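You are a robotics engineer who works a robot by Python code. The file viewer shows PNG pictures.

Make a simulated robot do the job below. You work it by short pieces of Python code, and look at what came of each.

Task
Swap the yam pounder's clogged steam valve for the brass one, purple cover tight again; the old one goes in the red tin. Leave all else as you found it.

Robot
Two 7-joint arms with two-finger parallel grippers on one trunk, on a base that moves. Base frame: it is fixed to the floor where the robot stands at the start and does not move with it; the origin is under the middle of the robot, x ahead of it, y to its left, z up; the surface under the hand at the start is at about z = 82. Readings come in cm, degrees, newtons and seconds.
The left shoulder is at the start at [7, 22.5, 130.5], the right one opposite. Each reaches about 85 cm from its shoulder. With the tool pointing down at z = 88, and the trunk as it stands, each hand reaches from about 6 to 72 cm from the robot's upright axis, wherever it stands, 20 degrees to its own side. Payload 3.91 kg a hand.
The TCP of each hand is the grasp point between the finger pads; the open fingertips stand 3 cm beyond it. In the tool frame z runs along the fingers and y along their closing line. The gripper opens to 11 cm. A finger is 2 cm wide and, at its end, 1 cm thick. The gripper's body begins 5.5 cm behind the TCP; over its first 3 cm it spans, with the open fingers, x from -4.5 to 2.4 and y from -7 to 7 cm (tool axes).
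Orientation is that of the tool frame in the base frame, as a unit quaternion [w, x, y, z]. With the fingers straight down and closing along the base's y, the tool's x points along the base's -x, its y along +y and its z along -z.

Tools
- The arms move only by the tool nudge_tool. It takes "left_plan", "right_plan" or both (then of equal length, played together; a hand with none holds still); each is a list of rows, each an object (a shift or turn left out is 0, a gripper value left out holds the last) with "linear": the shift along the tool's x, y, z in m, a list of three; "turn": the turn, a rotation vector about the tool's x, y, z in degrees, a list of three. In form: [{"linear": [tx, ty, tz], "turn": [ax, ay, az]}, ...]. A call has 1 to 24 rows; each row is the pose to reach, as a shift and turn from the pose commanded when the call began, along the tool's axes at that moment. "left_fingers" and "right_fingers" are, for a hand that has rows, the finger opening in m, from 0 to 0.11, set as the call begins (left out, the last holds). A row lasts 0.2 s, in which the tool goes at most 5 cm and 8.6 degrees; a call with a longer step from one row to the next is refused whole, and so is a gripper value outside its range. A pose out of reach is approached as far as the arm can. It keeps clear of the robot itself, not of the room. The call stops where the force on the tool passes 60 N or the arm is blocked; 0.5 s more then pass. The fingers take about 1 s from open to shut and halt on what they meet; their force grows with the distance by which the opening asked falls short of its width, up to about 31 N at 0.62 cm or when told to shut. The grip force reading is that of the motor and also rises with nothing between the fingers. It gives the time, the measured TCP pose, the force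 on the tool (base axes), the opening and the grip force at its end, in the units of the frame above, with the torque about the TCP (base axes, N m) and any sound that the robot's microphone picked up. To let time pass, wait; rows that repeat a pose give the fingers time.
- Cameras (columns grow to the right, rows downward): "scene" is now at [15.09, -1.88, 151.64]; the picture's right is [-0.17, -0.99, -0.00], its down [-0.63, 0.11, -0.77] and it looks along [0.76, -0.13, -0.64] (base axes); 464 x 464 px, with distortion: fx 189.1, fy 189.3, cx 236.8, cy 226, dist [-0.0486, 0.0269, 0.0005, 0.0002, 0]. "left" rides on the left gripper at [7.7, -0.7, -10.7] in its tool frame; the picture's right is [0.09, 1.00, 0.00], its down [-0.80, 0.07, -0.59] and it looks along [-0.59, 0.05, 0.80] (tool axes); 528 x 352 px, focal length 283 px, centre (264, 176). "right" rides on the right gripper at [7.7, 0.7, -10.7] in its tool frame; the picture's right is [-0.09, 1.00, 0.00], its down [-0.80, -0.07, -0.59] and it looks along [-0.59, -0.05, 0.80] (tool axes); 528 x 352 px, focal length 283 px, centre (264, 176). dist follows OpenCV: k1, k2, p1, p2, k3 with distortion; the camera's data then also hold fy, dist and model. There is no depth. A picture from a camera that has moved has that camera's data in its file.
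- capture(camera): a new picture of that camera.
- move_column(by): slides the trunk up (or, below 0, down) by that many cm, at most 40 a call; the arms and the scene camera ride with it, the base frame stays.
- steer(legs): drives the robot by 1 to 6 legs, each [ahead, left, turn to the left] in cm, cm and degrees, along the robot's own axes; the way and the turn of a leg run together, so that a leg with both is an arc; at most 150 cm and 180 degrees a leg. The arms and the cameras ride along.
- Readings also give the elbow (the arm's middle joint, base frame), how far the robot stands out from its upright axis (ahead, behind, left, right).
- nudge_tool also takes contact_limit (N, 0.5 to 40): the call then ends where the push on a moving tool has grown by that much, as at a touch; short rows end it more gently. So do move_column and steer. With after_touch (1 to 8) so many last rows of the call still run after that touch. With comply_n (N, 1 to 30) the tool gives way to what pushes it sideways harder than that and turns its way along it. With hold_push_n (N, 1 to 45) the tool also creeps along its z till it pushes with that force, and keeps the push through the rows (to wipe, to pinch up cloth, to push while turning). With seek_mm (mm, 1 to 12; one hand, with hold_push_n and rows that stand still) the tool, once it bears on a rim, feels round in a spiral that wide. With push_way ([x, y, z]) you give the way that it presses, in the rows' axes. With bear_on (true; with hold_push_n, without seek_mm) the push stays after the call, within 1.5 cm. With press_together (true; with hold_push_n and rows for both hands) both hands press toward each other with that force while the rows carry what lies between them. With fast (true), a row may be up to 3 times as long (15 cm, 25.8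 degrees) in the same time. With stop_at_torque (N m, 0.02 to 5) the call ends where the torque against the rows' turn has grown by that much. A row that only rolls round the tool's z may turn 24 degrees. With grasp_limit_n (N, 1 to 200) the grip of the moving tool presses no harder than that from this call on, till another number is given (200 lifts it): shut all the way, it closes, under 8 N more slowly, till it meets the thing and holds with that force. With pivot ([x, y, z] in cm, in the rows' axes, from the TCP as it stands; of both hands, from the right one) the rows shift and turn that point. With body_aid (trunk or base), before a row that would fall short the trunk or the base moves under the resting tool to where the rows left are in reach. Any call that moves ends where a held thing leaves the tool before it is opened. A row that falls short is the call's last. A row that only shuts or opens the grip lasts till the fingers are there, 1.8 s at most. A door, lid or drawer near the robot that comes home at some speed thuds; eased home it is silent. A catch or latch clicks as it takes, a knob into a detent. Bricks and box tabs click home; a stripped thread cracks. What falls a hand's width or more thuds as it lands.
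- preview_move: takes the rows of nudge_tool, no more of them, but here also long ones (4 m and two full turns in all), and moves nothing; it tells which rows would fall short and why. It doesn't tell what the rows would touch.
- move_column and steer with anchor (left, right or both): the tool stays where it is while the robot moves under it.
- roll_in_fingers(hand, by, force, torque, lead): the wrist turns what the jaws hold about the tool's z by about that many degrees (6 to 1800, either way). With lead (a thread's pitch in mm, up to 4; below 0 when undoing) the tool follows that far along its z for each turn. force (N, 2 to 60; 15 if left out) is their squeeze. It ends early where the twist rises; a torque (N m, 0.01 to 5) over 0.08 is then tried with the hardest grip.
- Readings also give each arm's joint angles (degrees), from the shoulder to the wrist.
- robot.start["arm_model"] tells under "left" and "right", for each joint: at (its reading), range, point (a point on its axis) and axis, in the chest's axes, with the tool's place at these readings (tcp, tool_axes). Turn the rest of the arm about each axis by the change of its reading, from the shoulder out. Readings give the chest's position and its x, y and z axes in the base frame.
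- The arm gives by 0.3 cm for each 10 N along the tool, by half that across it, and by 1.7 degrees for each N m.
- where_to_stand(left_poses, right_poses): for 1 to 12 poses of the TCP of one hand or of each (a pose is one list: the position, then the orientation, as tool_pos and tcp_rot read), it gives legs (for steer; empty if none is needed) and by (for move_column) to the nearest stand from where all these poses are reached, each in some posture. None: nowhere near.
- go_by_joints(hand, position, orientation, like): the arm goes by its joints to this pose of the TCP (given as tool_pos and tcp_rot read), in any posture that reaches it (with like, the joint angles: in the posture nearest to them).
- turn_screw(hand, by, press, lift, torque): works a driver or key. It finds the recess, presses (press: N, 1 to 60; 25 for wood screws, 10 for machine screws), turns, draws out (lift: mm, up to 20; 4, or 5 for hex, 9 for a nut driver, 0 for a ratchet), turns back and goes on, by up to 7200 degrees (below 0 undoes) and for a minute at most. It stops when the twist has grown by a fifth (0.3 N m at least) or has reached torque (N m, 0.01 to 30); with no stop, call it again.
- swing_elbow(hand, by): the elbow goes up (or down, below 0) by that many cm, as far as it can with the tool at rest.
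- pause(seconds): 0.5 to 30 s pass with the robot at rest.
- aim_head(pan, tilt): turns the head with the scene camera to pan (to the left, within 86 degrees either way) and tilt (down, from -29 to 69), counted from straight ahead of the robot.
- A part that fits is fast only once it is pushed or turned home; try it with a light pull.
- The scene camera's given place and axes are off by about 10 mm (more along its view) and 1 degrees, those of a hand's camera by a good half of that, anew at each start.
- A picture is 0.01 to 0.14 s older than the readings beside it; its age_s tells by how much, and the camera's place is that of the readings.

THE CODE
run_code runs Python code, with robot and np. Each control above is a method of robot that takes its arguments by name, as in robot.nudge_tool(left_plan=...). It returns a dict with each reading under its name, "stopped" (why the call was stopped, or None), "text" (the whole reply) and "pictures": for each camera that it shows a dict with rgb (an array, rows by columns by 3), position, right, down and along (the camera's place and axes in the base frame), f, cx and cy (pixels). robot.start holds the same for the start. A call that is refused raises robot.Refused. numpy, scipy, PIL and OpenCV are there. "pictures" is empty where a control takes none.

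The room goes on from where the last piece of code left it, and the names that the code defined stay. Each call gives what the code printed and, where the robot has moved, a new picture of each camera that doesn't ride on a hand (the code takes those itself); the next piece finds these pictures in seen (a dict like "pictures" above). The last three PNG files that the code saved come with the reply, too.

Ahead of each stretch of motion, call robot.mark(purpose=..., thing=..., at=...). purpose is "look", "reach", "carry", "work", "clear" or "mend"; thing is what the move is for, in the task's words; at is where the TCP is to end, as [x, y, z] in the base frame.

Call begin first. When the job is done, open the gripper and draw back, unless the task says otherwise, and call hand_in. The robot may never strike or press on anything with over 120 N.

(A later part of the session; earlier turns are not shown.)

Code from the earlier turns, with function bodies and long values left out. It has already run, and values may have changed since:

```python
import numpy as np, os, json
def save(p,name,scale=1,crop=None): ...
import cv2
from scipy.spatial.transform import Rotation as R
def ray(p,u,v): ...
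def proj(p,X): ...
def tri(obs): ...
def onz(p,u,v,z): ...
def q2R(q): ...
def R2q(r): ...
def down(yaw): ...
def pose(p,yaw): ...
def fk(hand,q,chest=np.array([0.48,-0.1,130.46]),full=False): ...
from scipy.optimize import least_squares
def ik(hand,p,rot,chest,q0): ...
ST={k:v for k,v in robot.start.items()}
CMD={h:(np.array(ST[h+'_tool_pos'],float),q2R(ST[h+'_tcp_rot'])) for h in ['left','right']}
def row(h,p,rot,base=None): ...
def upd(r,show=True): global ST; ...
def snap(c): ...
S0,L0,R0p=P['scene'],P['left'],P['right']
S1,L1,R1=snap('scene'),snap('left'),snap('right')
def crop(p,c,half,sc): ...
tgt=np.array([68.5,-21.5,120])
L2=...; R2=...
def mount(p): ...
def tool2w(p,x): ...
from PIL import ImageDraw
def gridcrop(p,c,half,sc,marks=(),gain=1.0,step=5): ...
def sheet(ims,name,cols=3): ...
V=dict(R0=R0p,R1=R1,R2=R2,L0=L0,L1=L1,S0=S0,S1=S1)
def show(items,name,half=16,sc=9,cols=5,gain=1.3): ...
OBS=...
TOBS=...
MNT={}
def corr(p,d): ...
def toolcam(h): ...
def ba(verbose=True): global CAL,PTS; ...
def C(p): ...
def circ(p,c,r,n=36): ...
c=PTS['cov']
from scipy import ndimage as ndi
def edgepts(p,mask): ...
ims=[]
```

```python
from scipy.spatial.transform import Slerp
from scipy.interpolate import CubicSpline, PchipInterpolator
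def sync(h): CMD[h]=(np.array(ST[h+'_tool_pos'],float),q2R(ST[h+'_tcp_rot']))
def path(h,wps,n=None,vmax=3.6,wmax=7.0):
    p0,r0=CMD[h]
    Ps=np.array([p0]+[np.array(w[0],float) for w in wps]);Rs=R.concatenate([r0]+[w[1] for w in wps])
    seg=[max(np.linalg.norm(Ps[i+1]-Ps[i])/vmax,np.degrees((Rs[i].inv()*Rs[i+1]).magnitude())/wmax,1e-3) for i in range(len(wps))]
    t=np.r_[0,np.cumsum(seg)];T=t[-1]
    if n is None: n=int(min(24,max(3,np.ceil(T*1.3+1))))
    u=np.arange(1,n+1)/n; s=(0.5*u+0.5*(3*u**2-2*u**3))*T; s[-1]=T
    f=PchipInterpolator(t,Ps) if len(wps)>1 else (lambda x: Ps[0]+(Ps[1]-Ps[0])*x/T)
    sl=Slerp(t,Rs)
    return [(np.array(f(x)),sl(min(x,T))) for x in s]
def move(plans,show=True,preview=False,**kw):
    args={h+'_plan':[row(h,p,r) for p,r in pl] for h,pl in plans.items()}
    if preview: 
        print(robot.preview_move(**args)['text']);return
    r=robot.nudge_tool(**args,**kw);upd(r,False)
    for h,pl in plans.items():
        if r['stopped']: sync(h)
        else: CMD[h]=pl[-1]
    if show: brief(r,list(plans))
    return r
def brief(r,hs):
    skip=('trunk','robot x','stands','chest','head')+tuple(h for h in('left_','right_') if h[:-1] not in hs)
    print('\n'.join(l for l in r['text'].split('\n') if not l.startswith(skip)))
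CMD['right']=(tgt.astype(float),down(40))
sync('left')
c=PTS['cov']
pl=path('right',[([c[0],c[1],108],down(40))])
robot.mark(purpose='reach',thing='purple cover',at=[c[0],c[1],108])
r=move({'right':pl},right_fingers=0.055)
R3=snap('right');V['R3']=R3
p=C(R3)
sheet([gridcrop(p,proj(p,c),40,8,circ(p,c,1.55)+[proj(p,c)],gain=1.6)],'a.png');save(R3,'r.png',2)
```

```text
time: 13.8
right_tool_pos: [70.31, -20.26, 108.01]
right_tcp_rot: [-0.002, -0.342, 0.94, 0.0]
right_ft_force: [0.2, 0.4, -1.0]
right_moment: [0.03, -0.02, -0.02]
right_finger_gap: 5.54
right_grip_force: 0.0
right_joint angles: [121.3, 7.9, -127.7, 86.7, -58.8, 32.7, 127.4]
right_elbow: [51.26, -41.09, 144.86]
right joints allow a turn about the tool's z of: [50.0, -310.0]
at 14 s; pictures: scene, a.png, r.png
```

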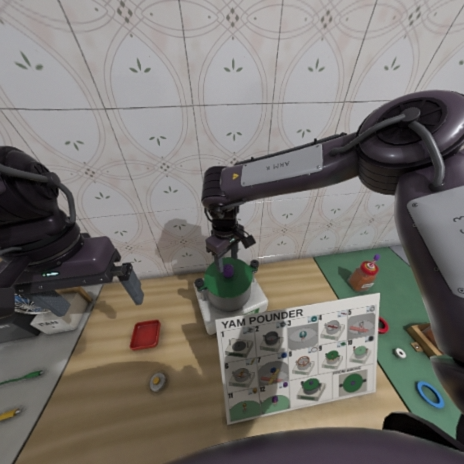

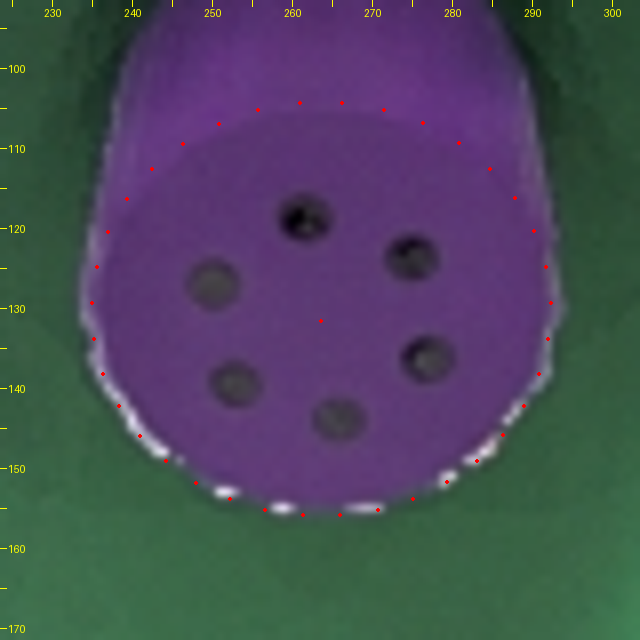

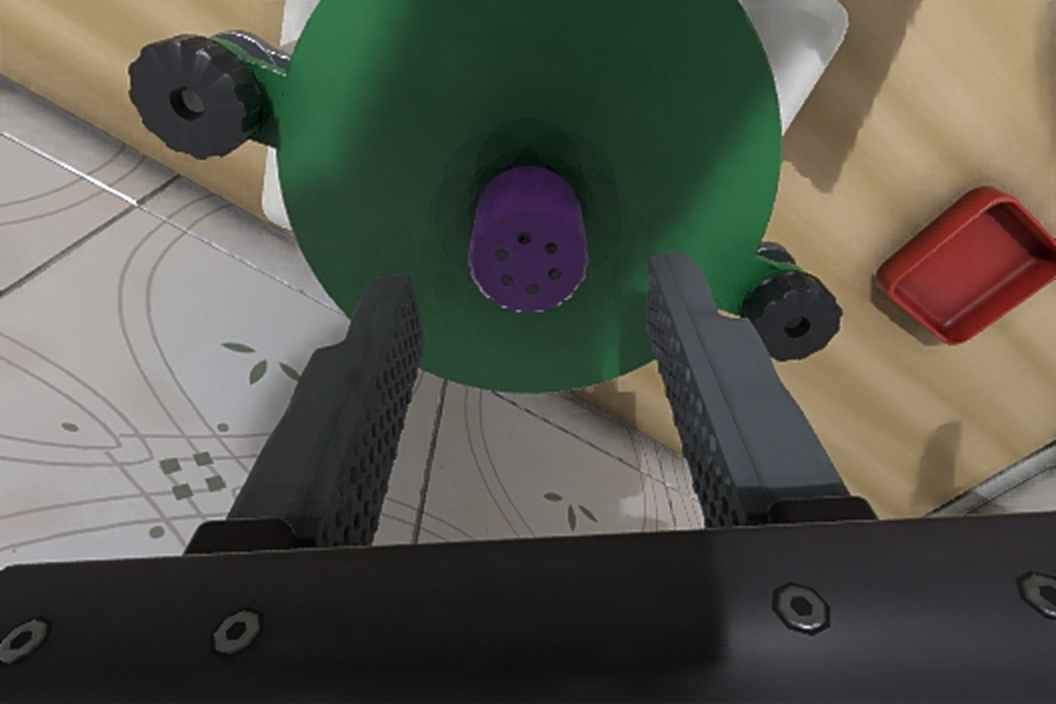

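```python
OBS+=[('cov','R3',263.7,131.5),('kR','R3',93.0,50.7),('kL','R3',398.0,161.5)]
ba()
def truetcp(p):
    t,M=MNT[p['cam']];Mw=np.array([p['right'],p['down'],p['along']]).T;Rt=Mw@M.T
    return p['position']-Rt@t,R.from_matrix(Rt)
print(truetcp(R3)[0],CMD['right'][0])
c=PTS['cov'].copy()
G=np.array([c[0],c[1],103.7])
robot.mark(purpose='reach',thing='purple cover',at=G.tolist())
r=move({'right':path('right',[(G,down(40))],n=4)})
R4=snap('right');V['R4']=R4;p=C(R4)
print(truetcp(R4)[0])
sheet([gridcrop(p,proj(p,c),50,7,circ(p,c,1.55)+[proj(p,c)],gain=1.6)],'a.png')
```

```text
left [-0.64 -0.32  0.31  0.39  0.19 -0.51] [0.05 0.08 0.13 0.22 0.16 0.11]
right [-0.09 -0.55  1.82  0.3   0.06 -0.03] [0.02 0.08 0.12 0.2  0.11 0.1 ]
scene [-0.3   0.21 -0.89  0.04 -0.53 -0.18] [0.6  0.39 0.26 0.36 0.46 0.3 ]
tool [ 0.94  2.98  5.5   2.4  -6.33  2.43  4.42]
TL [ 52.19 -15.06 108.2 ] [0.13 0.19 0.34]
TR [ 51.74 -57.05 108.77] [0.12 0.2  0.54]
br [48.52  4.   84.69] [0.13 0.12 0.25]
cov [ 70.47 -20.24 103.21] [0.09 0.07 0.18]
kL [ 68.08 -10.78 100.93] [0.1  0.12 0.21]
kR [ 72.8  -29.78 100.77] [0.11 0.09 0.22]
[]
[ 70.42690134 -20.19282234 108.0991927 ] [ 70.47494    -20.24361933 108.        ]
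time: 15.0
right_tool_pos: [70.45, -20.34, 103.77]
right_tcp_rot: [-0.002, -0.342, 0.94, 0.0]
right_ft_force: [0.2, 0.4, -0.5]
right_moment: [-0.01, 0.03, 0.01]
right_finger_gap: 5.54
right_grip_force: 0.1
right_joint angles: [115.9, 7.5, -128.8, 85.7, -56.7, 28.1, 127.6]
right_elbow: [52.65, -40.94, 142.35]
right joints allow a turn about the tool's z of: [60.0, -310.0]
[ 70.56356445 -20.38940385 103.59971134]
at 15 s; pictures: scene, a.png
```

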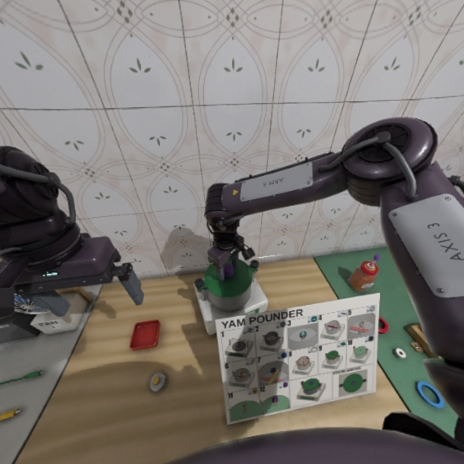

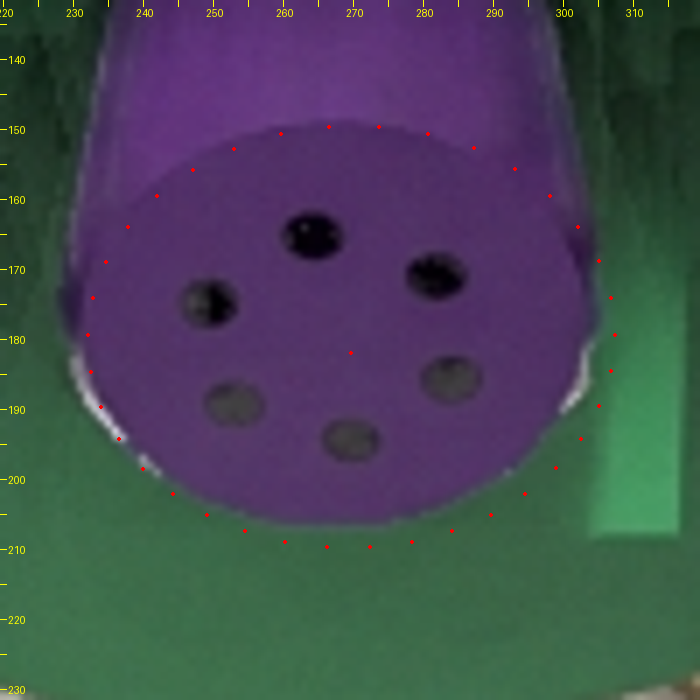

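```python
def TC(h): return corr(toolcam(h),CAL[h])
def holes(p,guess,rad,thr=None):
    im=p['rgb'].astype(float); s=im[...,2]-im[...,1]
    yy,xx=np.mgrid[:s.shape[0],:s.shape[1]]
    inside=((xx-guess[0])/rad)**2+((yy-guess[1])/(rad*0.8))**2<1
    t=np.median(s[inside])*0.5
    lab,n=ndi.label((s<t)&inside)
    return np.array([ndi.center_of_mass(lab==i)[::-1] for i in range(1,n+1) if (lab==i).sum()>8])
hs=holes(R4,(267,180),28);print(hs.round(1))
for z in [0.3,0.5,0.7]:
    w=np.array([onz(TC('right'),u,v,z) for u,v in hs]);print(z,w.mean(0).round(3),np.linalg.norm(w-w.mean(0),axis=1).mean().round(3))
hs3=holes(R3,(263.7,131.5),22)
for z in [4.6,4.8,5.0]:
    w=np.array([onz(TC('right'),u,v,z) for u,v in hs3]);print(z,w.mean(0).round(3),np.linalg.norm(w-w.mean(0),axis=1).mean().round(3))
robot.mark(purpose='work',thing='purple cover: grip and unscrew',at=G.tolist())
r=move({'right':[CMD['right']]},right_fingers=0.0)
R5=snap('right');save(R5,'r.png',2)
```

```text
[[264.2 165.2]
 [281.9 171.2]
 [249.2 174.7]
 [284.  185.6]
 [253.1 189.4]
 [269.5 194.4]]
0.3 [0.13  0.072 0.3  ] 0.753
0.5 [-0.02  0.06  0.5 ] 0.771
0.7 [-0.173  0.05   0.7  ] 0.787
4.6 [ 0.118 -0.067  4.6  ] 0.751
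4.8 [ 0.015 -0.077  4.8  ] 0.761
5.0 [-0.087 -0.087  5.   ] 0.772
time: 16.2
right_tool_pos: [70.42, -20.34, 103.64]
right_tcp_rot: [-0.001, -0.343, 0.939, 0.001]
right_ft_force: [1.1, 2.1, 1.1]
right_mean force: [-0.07, 0.63, 0.58]
right_moment: [-0.06, 0.04, 0.02]
right_finger_gap: 3.19
right_grip_force: 31.1
right_joint angles: [115.9, 7.7, -128.7, 85.9, -56.7, 27.8, 127.6]
right_elbow: [52.52, -41.07, 141.99]
right joints allow a turn about the tool's z of: [60.0, -310.0]
at 16 s; pictures: scene, r.png
```

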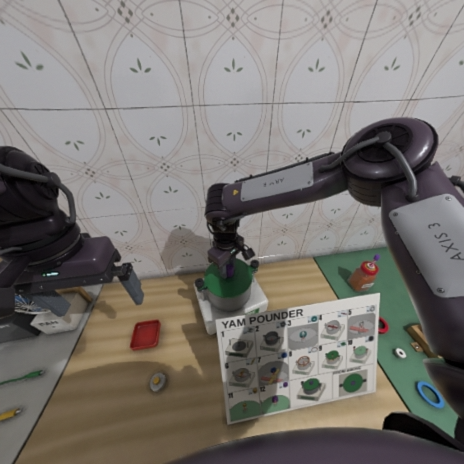

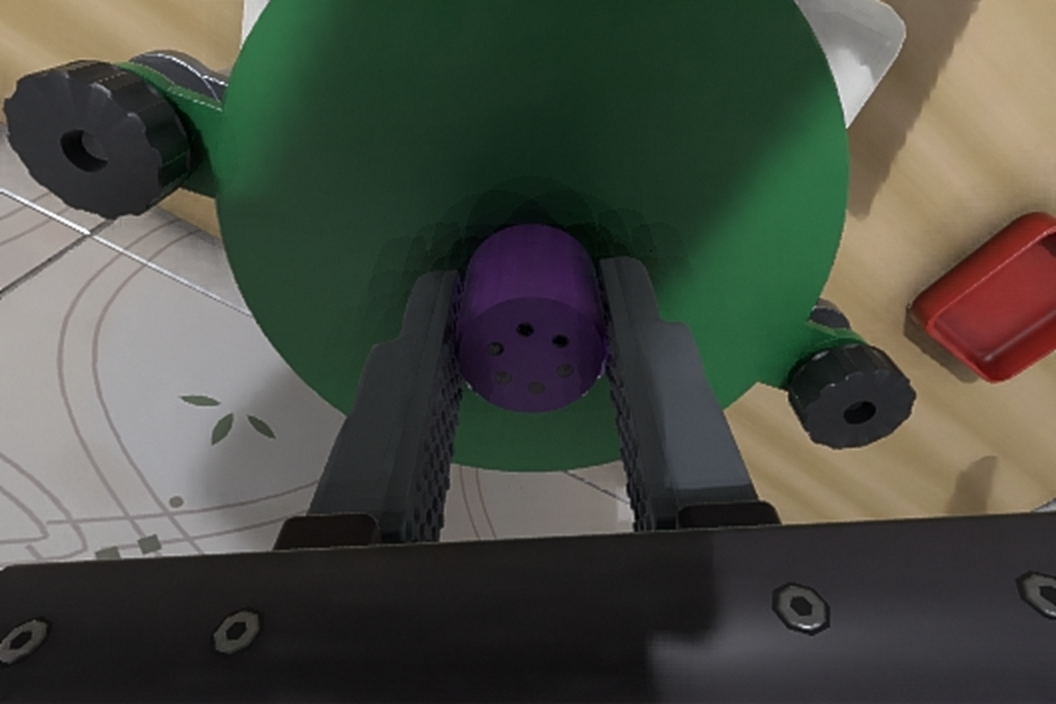

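```python
r=upd(robot.roll_in_fingers(hand='right',by=-1080,force=25,torque=0.7,lead=-2.5),False);brief(r,['right'])
R6=snap('right');S3=snap('scene');L3=snap('left');save(R6,'r.png',2)
sheet([gridcrop(S3,(227,262),45,6),gridcrop(L3,(90,170),45,6)],'a.png')
```

```text
time: 79.1
right_tool_pos: [70.41, -20.39, 104.32]
right_tcp_rot: [-0.005, 0.262, 0.965, 0.003]
right_ft_force: [-0.5, 0.9, -0.2]
right_mean force: [-0.35, 0.02, -0.13]
right_moment: [0.03, 0.04, -0.05]
right_finger_gap: 4.9
right_grip_force: 0.1
right_joint angles: [112.4, 10.6, -122.1, 84.6, -63.9, 24.8, -166.3]
right_elbow: [53.09, -42.75, 140.62]
fingers rolled: -1010.0
strokes: 6
at 79 s; pictures: scene, r.png, a.png
```

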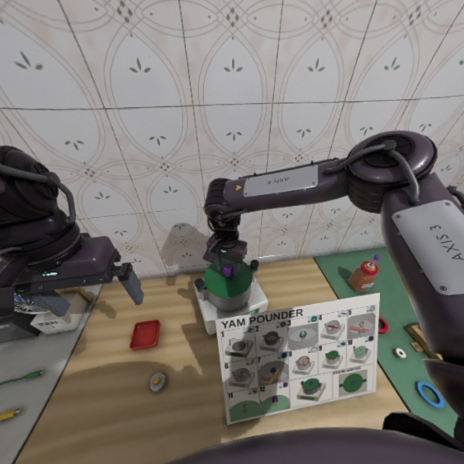

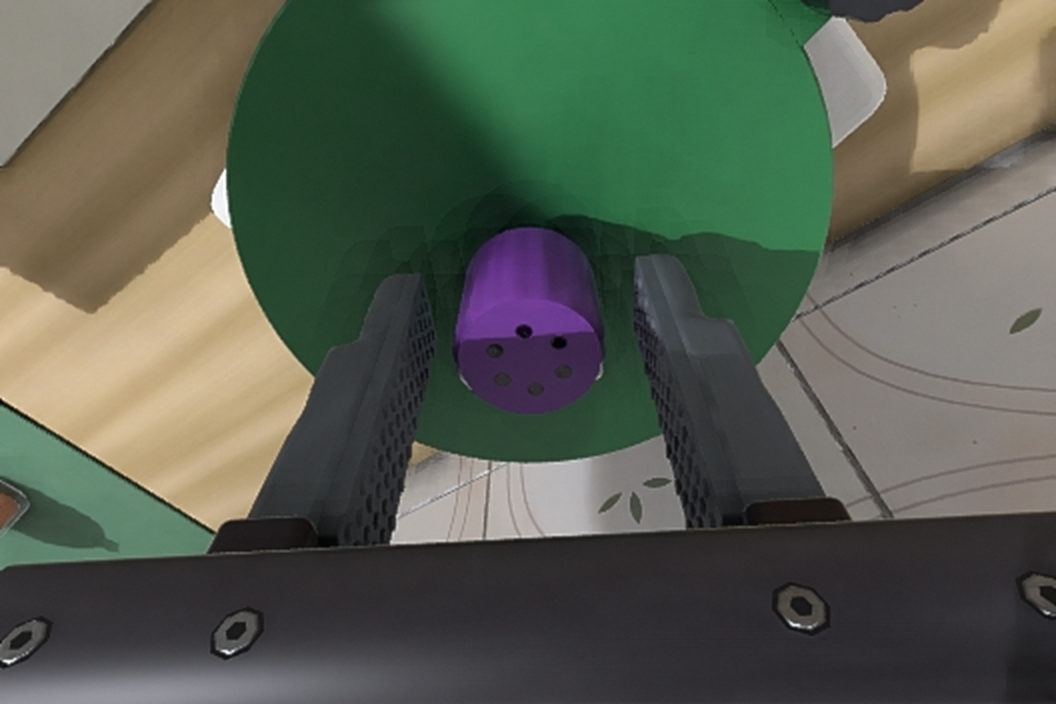

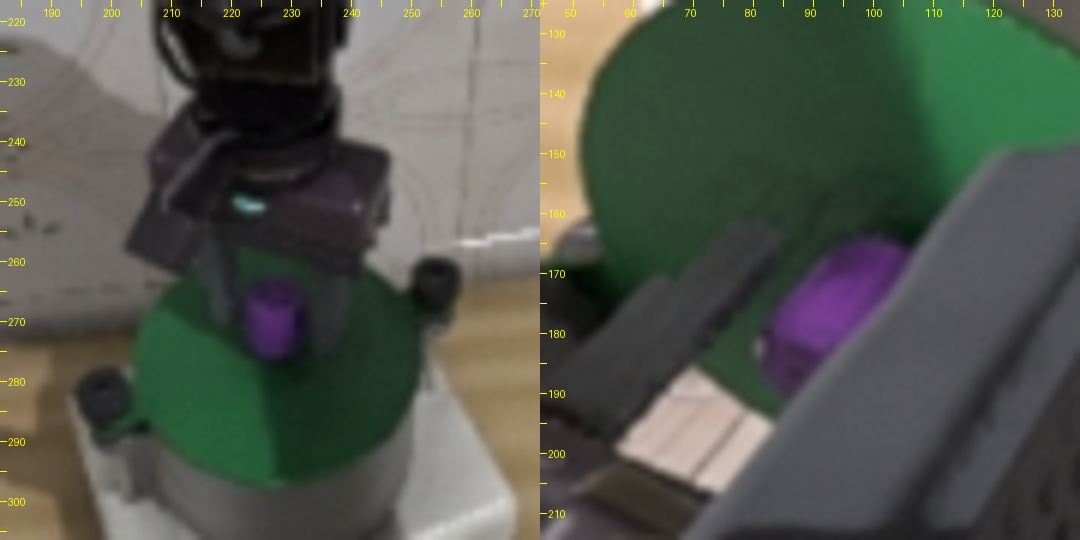

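```python
print({k:v for k,v in r.items() if k not in('text','pictures') and not k.startswith('left')})
for P_ in (R5,R6):
    im=P_['rgb'].astype(float)
sheet([gridcrop(R5,(265,165),55,6,gain=2),gridcrop(R6,(265,165),55,6,gain=2)],'a.png')
sheet([gridcrop(L2,(95,175),25,10,gain=1.3),gridcrop(L3,(95,175),25,10,gain=1.3)],'b.png')
```

```text
{'stopped': None, 'time': 79.1, 'right_tool_pos': [70.41, -20.39, 104.32], 'right_tcp_rot': [-0.005, 0.262, 0.965, 0.003], 'right_ft_force': [-0.5, 0.9, -0.2], 'right_mean force': [-0.35, 0.02, -0.13], 'right_moment': [0.03, 0.04, -0.05], 'right_finger_gap': 4.9, 'right_grip_force': 0.1, 'right_joint angles': [112.4, 10.6, -122.1, 84.6, -63.9, 24.8, -166.3], 'right_elbow': [53.09, -42.75, 140.62], 'trunk travel left (down, up)': [-79.9, 14.1], 'robot x, y, heading': [18.03, -15.84, -0.1], 'stands out': [57.3, 26.5, 51.3, 33.7], 'chest position': [18.7, -15.86, 130.43], 'chest axes': [[1.0, -0.0008, -0.0039], [0.0008, 1.0, -0.0009], [0.0039, 0.0009, 1.0]], 'head pan, tilt': [-9.8, 39.6], 'fingers rolled': -1010.0, 'strokes': 6}
at 79 s; pictures: a.png, b.png
```

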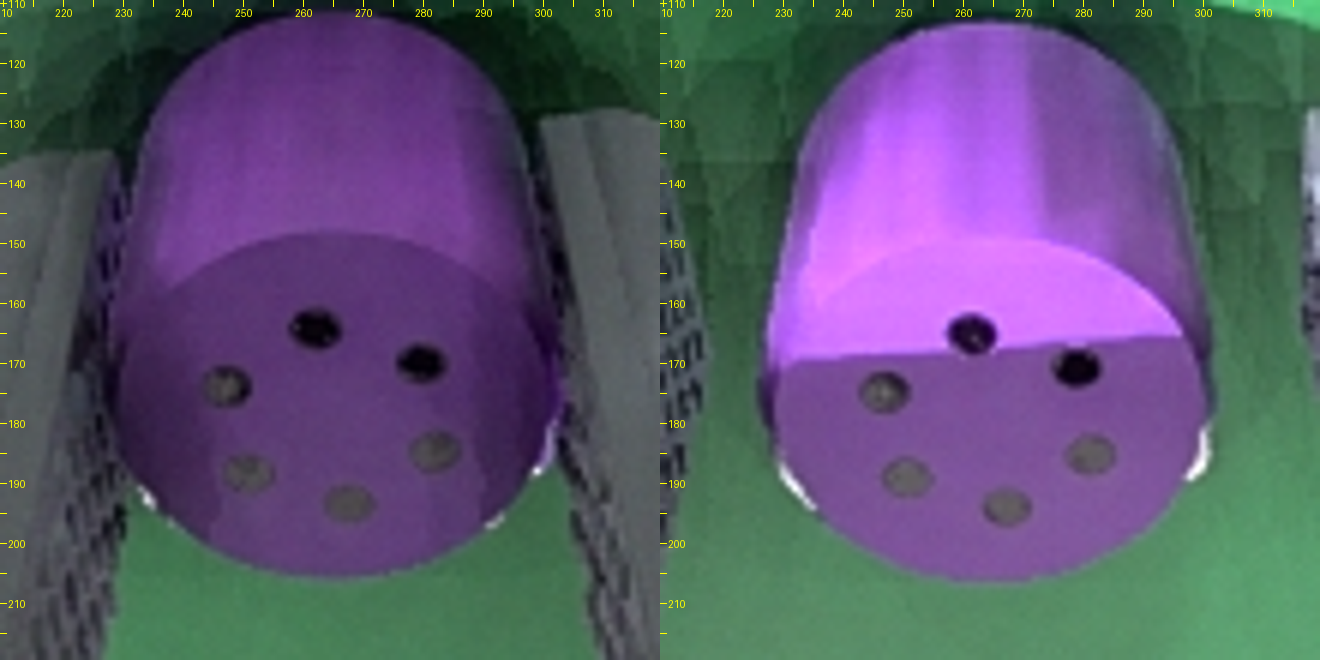

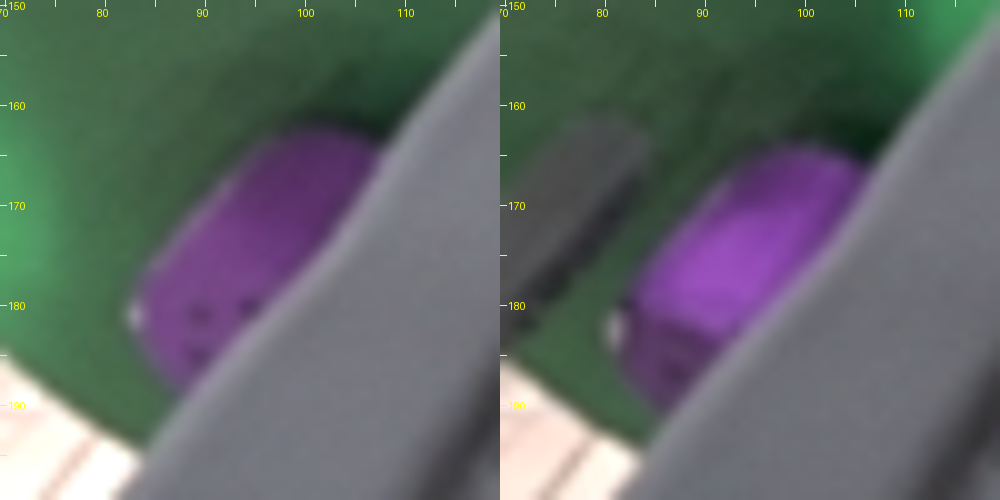

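```python
robot.mark(purpose='work',thing='purple cover: unscrew',at=[70.45,-20.3,104.8])
r=upd(robot.roll_in_fingers(hand='right',by=-900,force=25,torque=0.7,lead=-2.5),False);brief(r,['right']);print(r['stopped'])
R7=snap('right');S4=snap('scene');L4=snap('left');save(R7,'r.png',2)
sheet([gridcrop(S4,(227,262),45,6),gridcrop(L4,(90,170),45,6)],'a.png')
```

```text
time: 96.3
right_tool_pos: [70.36, -20.27, 104.98]
right_tcp_rot: [-0.006, 0.258, 0.966, 0.001]
right_ft_force: [-0.1, -0.4, 0.3]
right_moment: [0.01, 0.01, 0.01]
right_finger_gap: 3.19
right_grip_force: 24.1
right_joint angles: [111.3, 11.4, -119.1, 84.1, -67.4, 23.6, -168.1]
right_elbow: [53.12, -42.78, 140.53]
fingers rolled: -180.0
strokes: 2
stopped: it has come off its thread and is still held
it has come off its thread and is still held
at 96 s; pictures: scene, r.png, a.png
```

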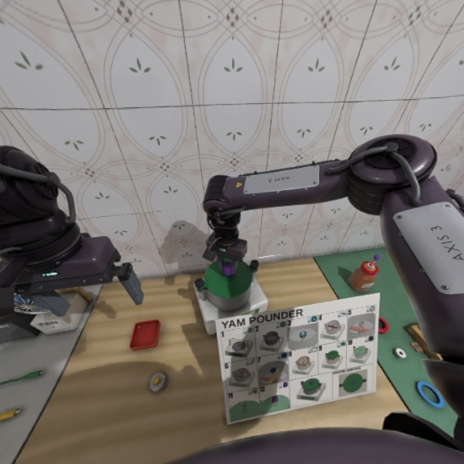

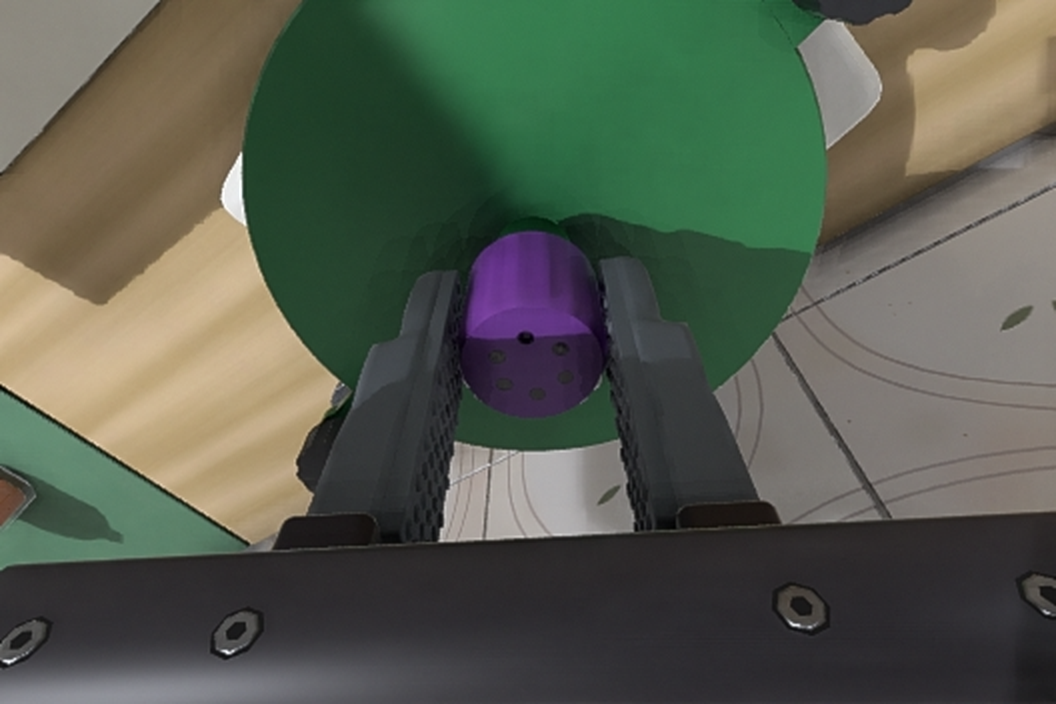

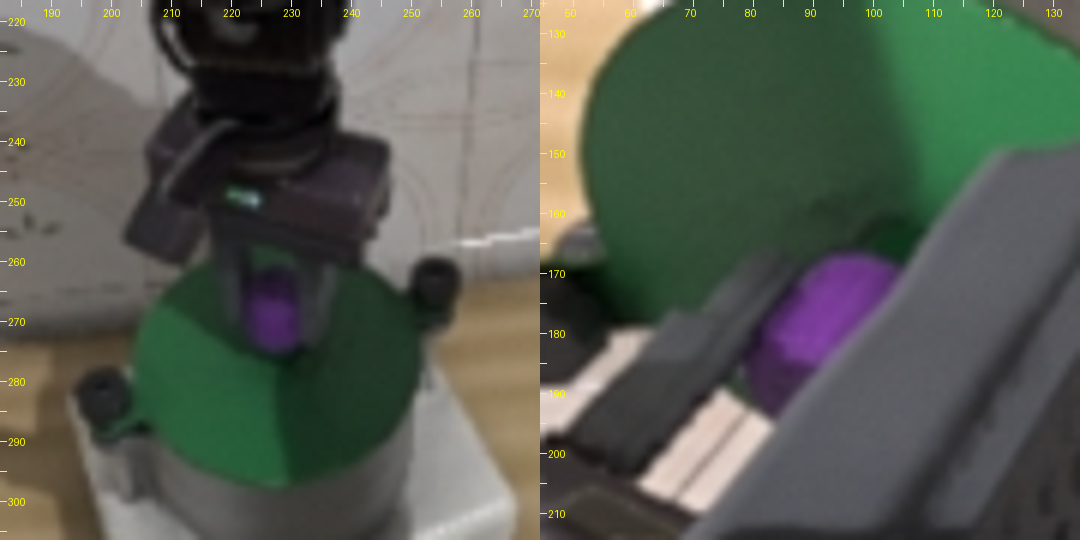

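```python
OFF=dict(pos=np.array(ST['right_tool_pos']),q=ST['right_tcp_rot'])
sync('right');sync('left')
p0,r0=CMD['right']
def pad(pl,n,start,front=0):
    return [start]*front+pl+[pl[-1]]*(n-front-len(pl))
plR=path('right',[(p0+[0,0,3],r0),(p0+[0,0,6],down(-32)),([70,-26,114],down(-42)),([68,-44,114.5],down(-60))],n=16)
plL=path('left',[([62,-8,121],down(-18)),([69.5,-19.6,113],down(-30))],n=13)
n=19
plans={'right':pad(plR,n,CMD['right']),'left':pad(plL,n,CMD['left'],front=6)}
for a,b in zip(plans['right'],plans['left']): print(a[0].round(1),b[0].round(1),np.linalg.norm(a[0]-b[0]).round(1))
move(plans,preview=True)
```

```text
[ 70.4 -20.3 106.1] [ 51.2   2.8 124.8] 35.3
[ 70.4 -20.3 107.6] [ 51.2   2.8 124.8] 34.5
[ 70.4 -20.3 109.4] [ 51.2   2.8 124.8] 33.7
[ 70.4 -20.3 111.1] [ 51.2   2.8 124.8] 32.9
[ 70.3 -21.5 112.5] [ 51.2   2.8 124.8] 33.2
[ 70.1 -23.9 113.6] [ 51.2   2.8 124.8] 34.6
[ 70.  -26.4 114. ] [ 52.4   1.8 124.6] 34.8
[ 69.8 -28.6 114.2] [ 53.9   0.5 124.2] 34.6
[ 69.6 -30.9 114.3] [ 55.6  -1.1 123.8] 34.2
[ 69.3 -33.2 114.3] [ 57.5  -3.  123.1] 33.6
[ 69.1 -35.4 114.4] [ 59.4  -4.9 122.4] 32.9
[ 68.9 -37.5 114.4] [ 61.2  -7.  121.4] 32.2
[ 68.6 -39.5 114.5] [ 62.9  -9.2 120.4] 31.4
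[ 68.4 -41.3 114.5] [ 64.5 -11.3 119.2] 30.6
[ 68.2 -42.8 114.5] [ 65.9 -13.4 117.9] 29.7
[ 68.  -44.  114.5] [ 67.2 -15.3 116.5] 28.8
[ 68.  -44.  114.5] [ 68.2 -17.  115.1] 27.0
[ 68.  -44.  114.5] [ 68.9 -18.5 113.9] 25.5
[ 68.  -44.  114.5] [ 69.5 -19.6 113. ] 24.5
every row is in reach
at 96 s; pictures: scene
```

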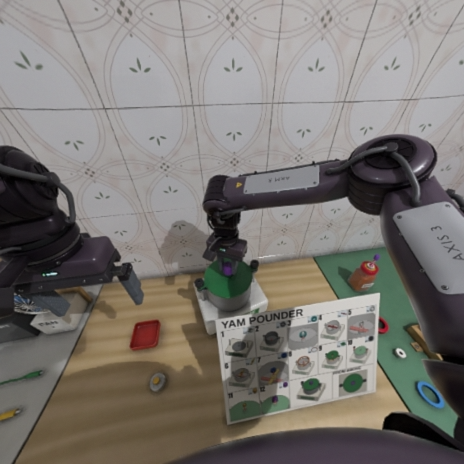

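```python
plL=path('left',[([62,-8,120.5],down(-18)),([70.4,-20.2,110.5],down(-30))],n=14)
n=20
plans={'right':pad(plR,n,CMD['right']),'left':pad(plL,n,CMD['left'],front=6)}
robot.mark(purpose='carry',thing='purple cover lifted off and held aside; left hand comes to the clogged valve',at=[68,-44,114.5])
r=move(plans,left_fingers=0.04)
L5=snap('left');R8=snap('right');S5=snap('scene');V['L5']=L5;save(L5,'l.png',2);save(R8,'r.png',2)
p=C(L5);sheet([gridcrop(p,proj(p,[70.47,-20.24,101]),35,9,[proj(p,[70.47,-20.24,z]) for z in(99,100,101,102,103)],gain=1.5),gridcrop(S5,(227,272),21,15,gain=1.5)],'a.png')
```

```text
time: 101.4
left_tool_pos: [70.28, -20.23, 110.55]
left_tcp_rot: [0.002, 0.258, 0.966, 0.002]
left_ft_force: [0.0, -0.3, 0.2]
left_moment: [0.01, -0.02, 0.02]
left_finger_gap: 3.98
left_grip_force: 0.1
left_joint angles: [122.6, -5.3, -126.0, 76.5, -58.8, 39.9, 142.8]
left_elbow: [50.84, 1.76, 145.27]
right_tool_pos: [68.06, -44.3, 114.45]
right_tcp_rot: [0.001, 0.499, 0.867, 0.002]
right_ft_force: [0.3, 0.3, -0.5]
right_moment: [-0.04, 0.01, -0.01]
right_finger_gap: 3.21
right_grip_force: 30.5
right_joint angles: [134.5, 44.2, -132.8, 99.2, -76.1, 28.1, -163.3]
right_elbow: [42.06, -58.31, 145.15]
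left joints allow a turn about the tool's z of: [330.0, -40.0]
right joints allow a turn about the tool's z of: [330.0, -10.0]
at 101 s; pictures: scene, l.png, r.png, a.png
```

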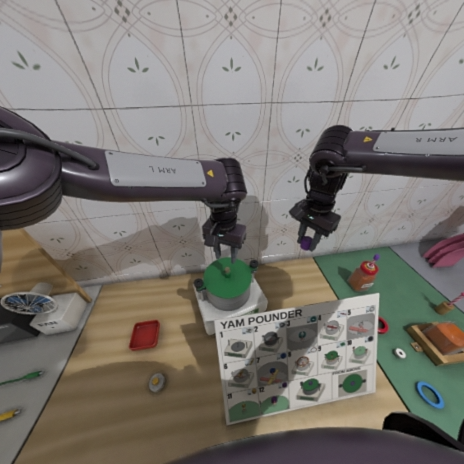

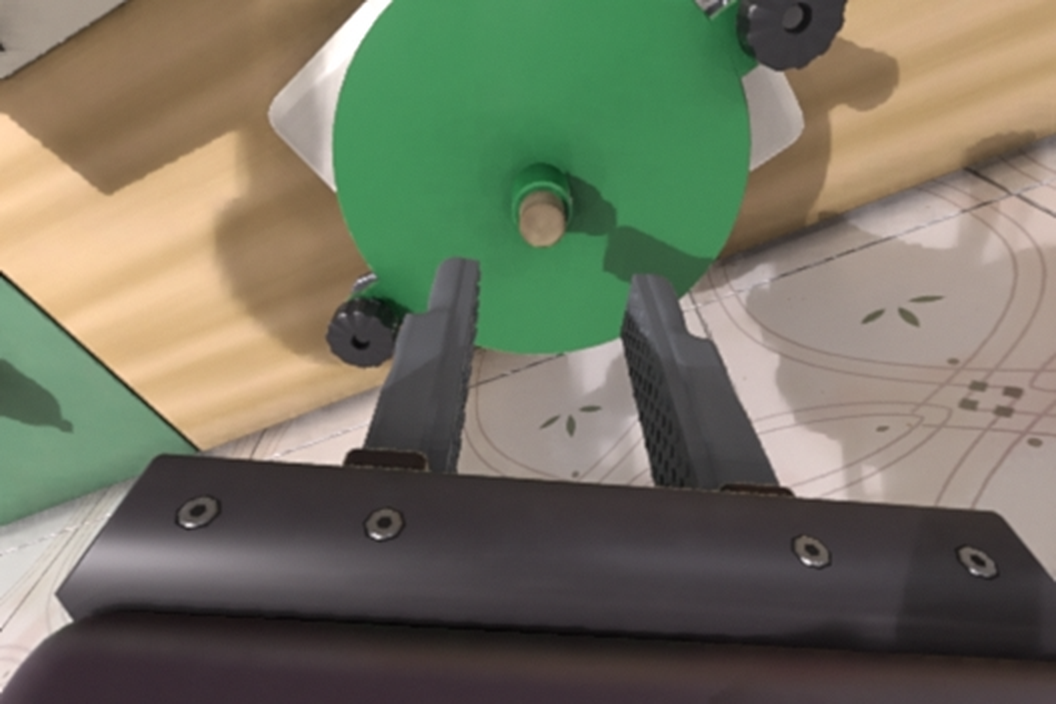

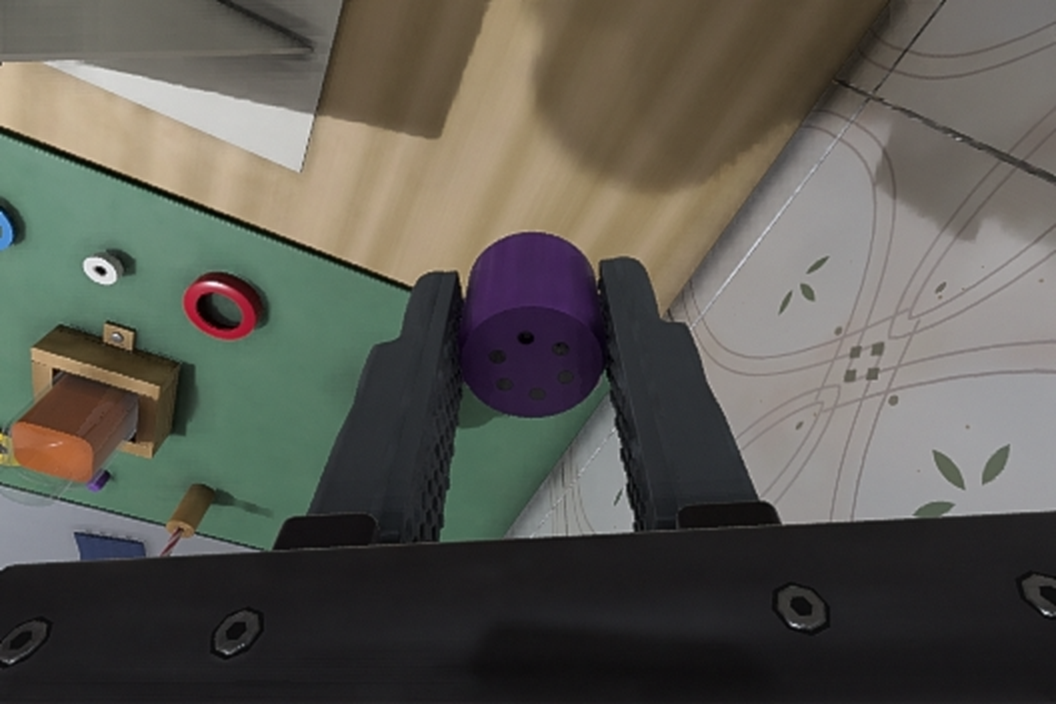

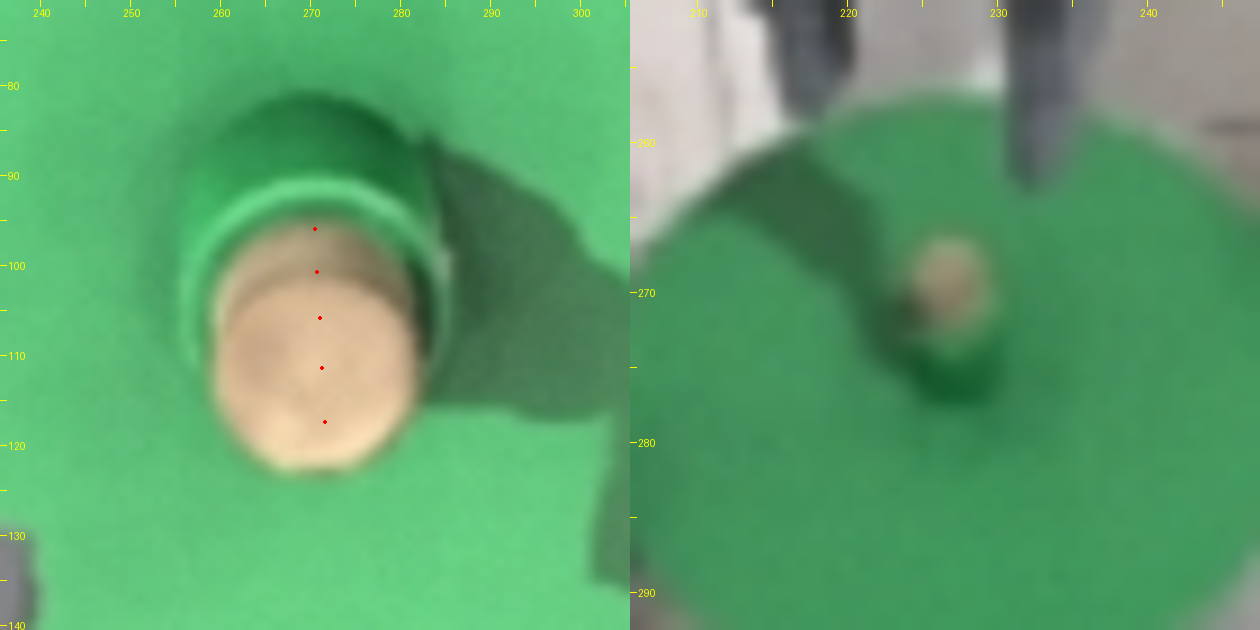

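```python
show([('kL','L5',(396,12)),('kR','L5',(180,170))],'a.png',half=16,sc=12)
ax=np.array([70.47,-20.24])
p=C(L5);ims=[]
m=circ(p,[*ax,99.0],1.1)+circ(p,[*ax,100.9],1.1)+circ(p,[*ax,102.2],0.78)+circ(p,[*ax,100.9],0.78)
sheet([gridcrop(p,proj(p,[*ax,101]),30,12,m,gain=1.3)],'b.png')
```

```text
at 101 s; pictures: a.png, b.png
```

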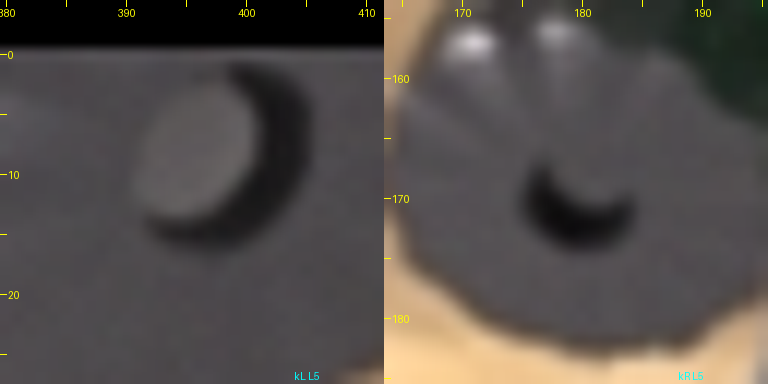

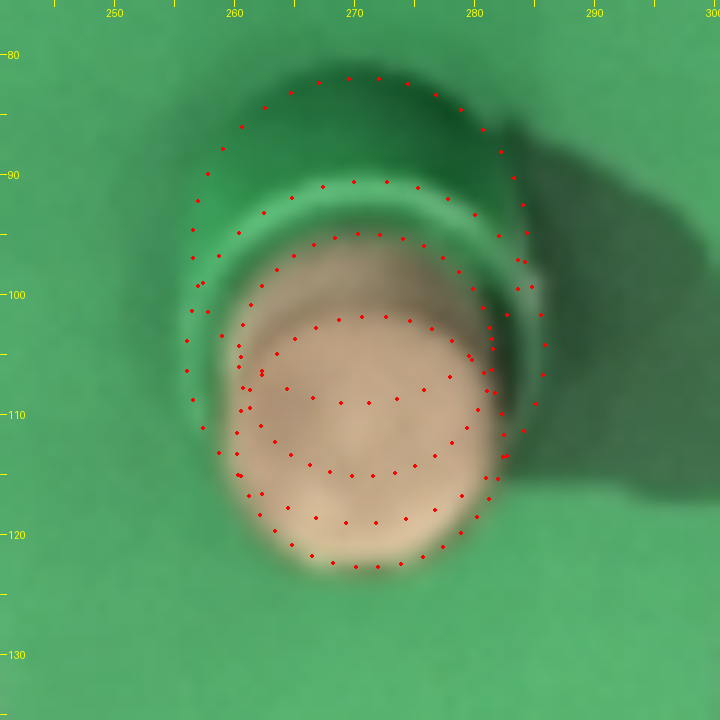

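```python
OBS+=[('kL','L5',398.0,8.6),('kR','L5',179.8,169.8)]
ba()
GV=np.array([70.47,-20.25,104.15])
robot.mark(purpose='reach',thing='clogged steam valve',at=GV.tolist())
# the commanded pose was synced from a noisy reading: re-estimate its offset
print('cam tcp',truetcp(L5)[0],'cmd',CMD['left'][0],'read',ST['left_tool_pos'])
r=move({'left':path('left',[(GV,down(-30))],n=5)})
L6=snap('left');V['L6']=L6;S6=snap('scene');print(truetcp(L6)[0])
def tcirc(h,c,r,n=36): return circ(TC(h),c,r,n)
sheet([gridcrop(L6,(275,148),50,8,tcirc('left',[0,0,1.95],0.8)+tcirc('left',[0,0,3.25],1.1),gain=1.3),gridcrop(S6,(227,268),25,16,gain=1.5)],'a.png')
```

```text
left [-0.64 -0.32  0.32  0.36  0.22 -0.54] [0.05 0.08 0.12 0.21 0.15 0.11]
right [-0.09 -0.55  1.82  0.33  0.05 -0.  ] [0.02 0.08 0.11 0.19 0.1  0.1 ]
scene [-0.31  0.22 -0.88  0.03 -0.52 -0.17] [0.6  0.39 0.26 0.36 0.46 0.3 ]
tool [ 0.94  2.98  5.5   2.39 -6.33  2.43  4.42]
TL [ 52.17 -15.06 108.2 ] [0.13 0.19 0.34]
TR [ 51.72 -57.05 108.75] [0.12 0.2  0.54]
br [48.5   3.99 84.72] [0.12 0.11 0.24]
cov [ 70.45 -20.24 103.21] [0.08 0.06 0.18]
kL [ 68.07 -10.77 100.91] [0.08 0.1  0.21]
kR [ 72.77 -29.77 100.76] [0.1  0.08 0.21]
[('left', 'f1', [0.0, -0.9])]
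cam tcp [ 70.23947674 -20.04663348 110.55976673] cmd [ 70.4 -20.2 110.5] read [70.28, -20.23, 110.55]
time: 102.9
left_tool_pos: [70.44, -20.37, 104.33]
left_tcp_rot: [0.002, 0.258, 0.966, 0.002]
left_ft_force: [0.1, -0.3, 0.1]
left_moment: [0.0, 0.0, 0.01]
left_finger_gap: 3.98
left_grip_force: 0.1
left_joint angles: [113.9, -5.5, -125.7, 74.6, -58.7, 32.1, 141.9]
left_elbow: [52.75, 1.91, 141.34]
left joints allow a turn about the tool's z of: [330.0, -40.0]
[ 70.41351635 -20.17855002 104.35978038]
at 103 s; pictures: scene, a.png
```

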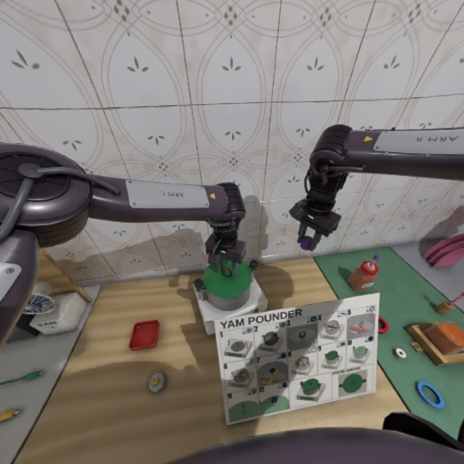

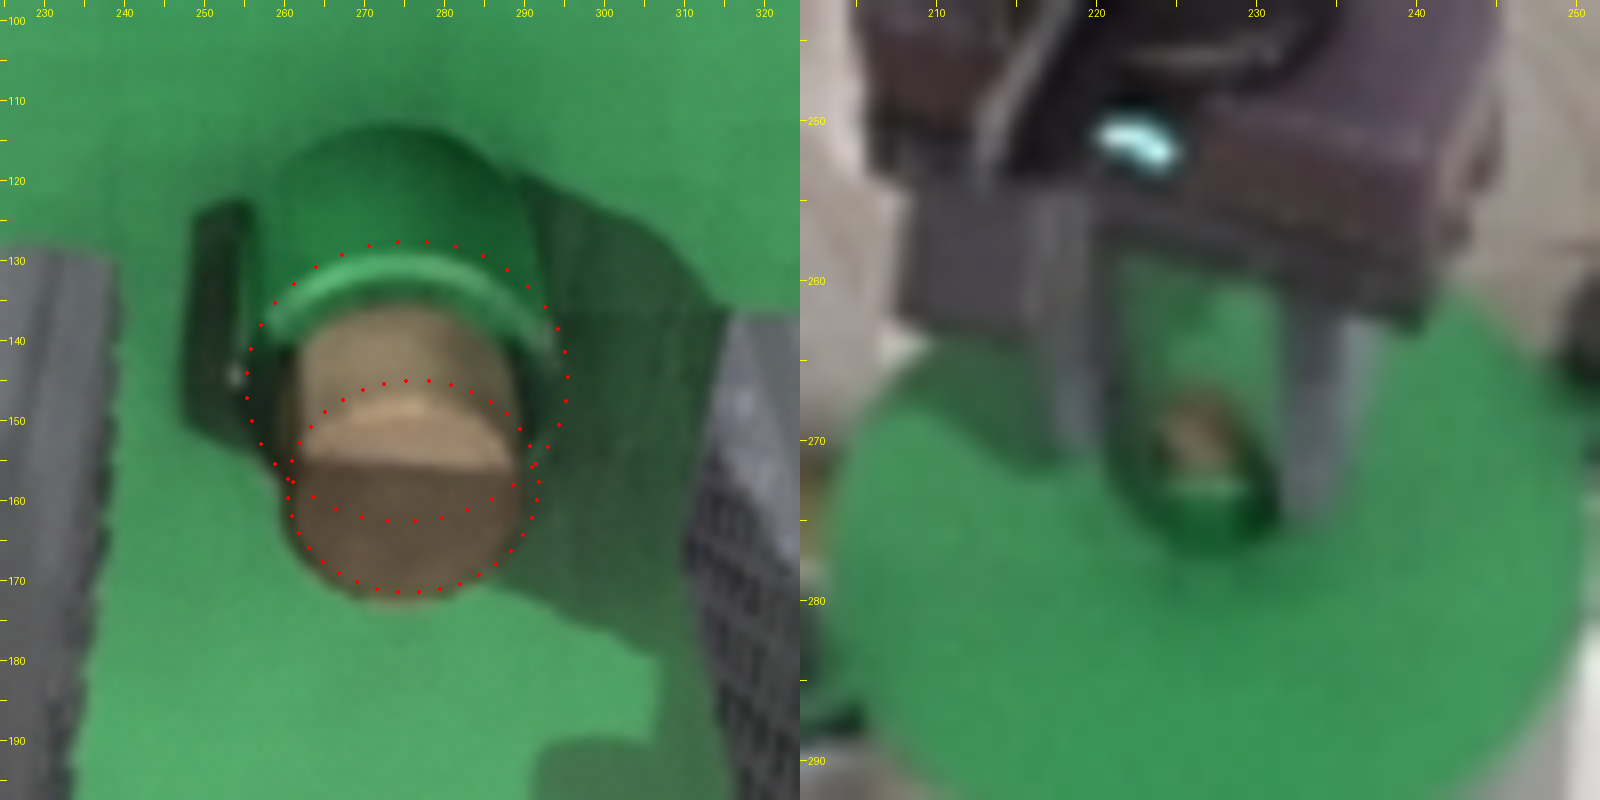

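```python
r=move({'left':[CMD['left']]},left_fingers=0.0)
L7=snap('left')
sheet([gridcrop(L7,(275,148),50,8,gain=1.5)],'a.png')
```

```text
time: 103.8
left_tool_pos: [70.46, -20.44, 104.39]
left_tcp_rot: [0.0, 0.259, 0.966, 0.001]
left_ft_force: [-1.1, -1.0, 0.0]
left_mean force: [-0.36, -0.7, -0.01]
left_moment: [-0.03, 0.02, -0.09]
left_finger_gap: 2.09
left_grip_force: 30.9
left_joint angles: [113.9, -5.5, -125.7, 74.6, -58.7, 32.2, 141.8]
left_elbow: [52.93, 1.81, 141.26]
left joints allow a turn about the tool's z of: [330.0, -40.0]
at 104 s; pictures: scene, a.png
```

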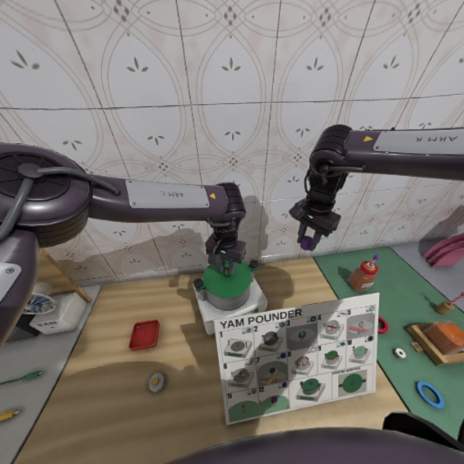

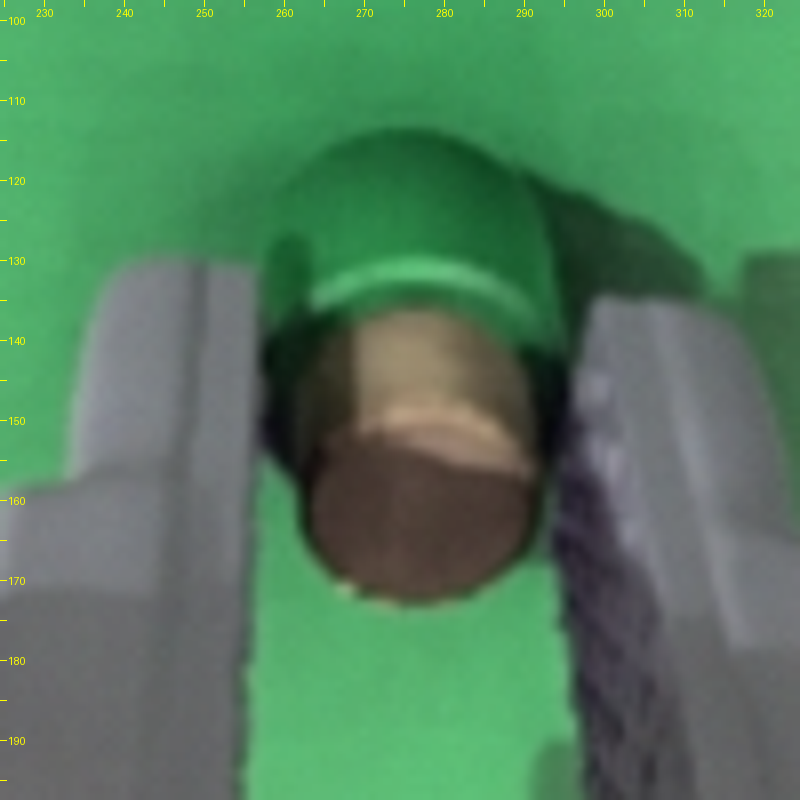

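```python
GV2=GV+[0,0.03,0.3]
robot.mark(purpose='mend',thing='clogged steam valve: grip its head, not the neck',at=GV2.tolist())
r=move({'left':[CMD['left'],CMD['left'],(GV2,down(-30))]},left_fingers=0.027,show=False)
r=move({'left':[CMD['left']]},left_fingers=0.0)
L8=snap('left')
sheet([gridcrop(L8,(275,148),50,8,gain=1.5)],'a.png')
```

```text
time: 106.1
left_tool_pos: [70.55, -20.29, 104.45]
left_tcp_rot: [-0.001, 0.259, 0.966, 0.001]
left_ft_force: [-0.8, -0.8, 1.0]
left_mean force: [0.11, -0.1, 0.06]
left_moment: [-0.02, -0.01, 0.01]
left_finger_gap: 1.44
left_grip_force: 31.2
left_joint angles: [114.1, -5.6, -125.7, 74.3, -58.9, 32.7, 141.5]
left_elbow: [52.66, 1.97, 141.29]
left joints allow a turn about the tool's z of: [330.0, -40.0]
at 106 s; pictures: scene, a.png
```

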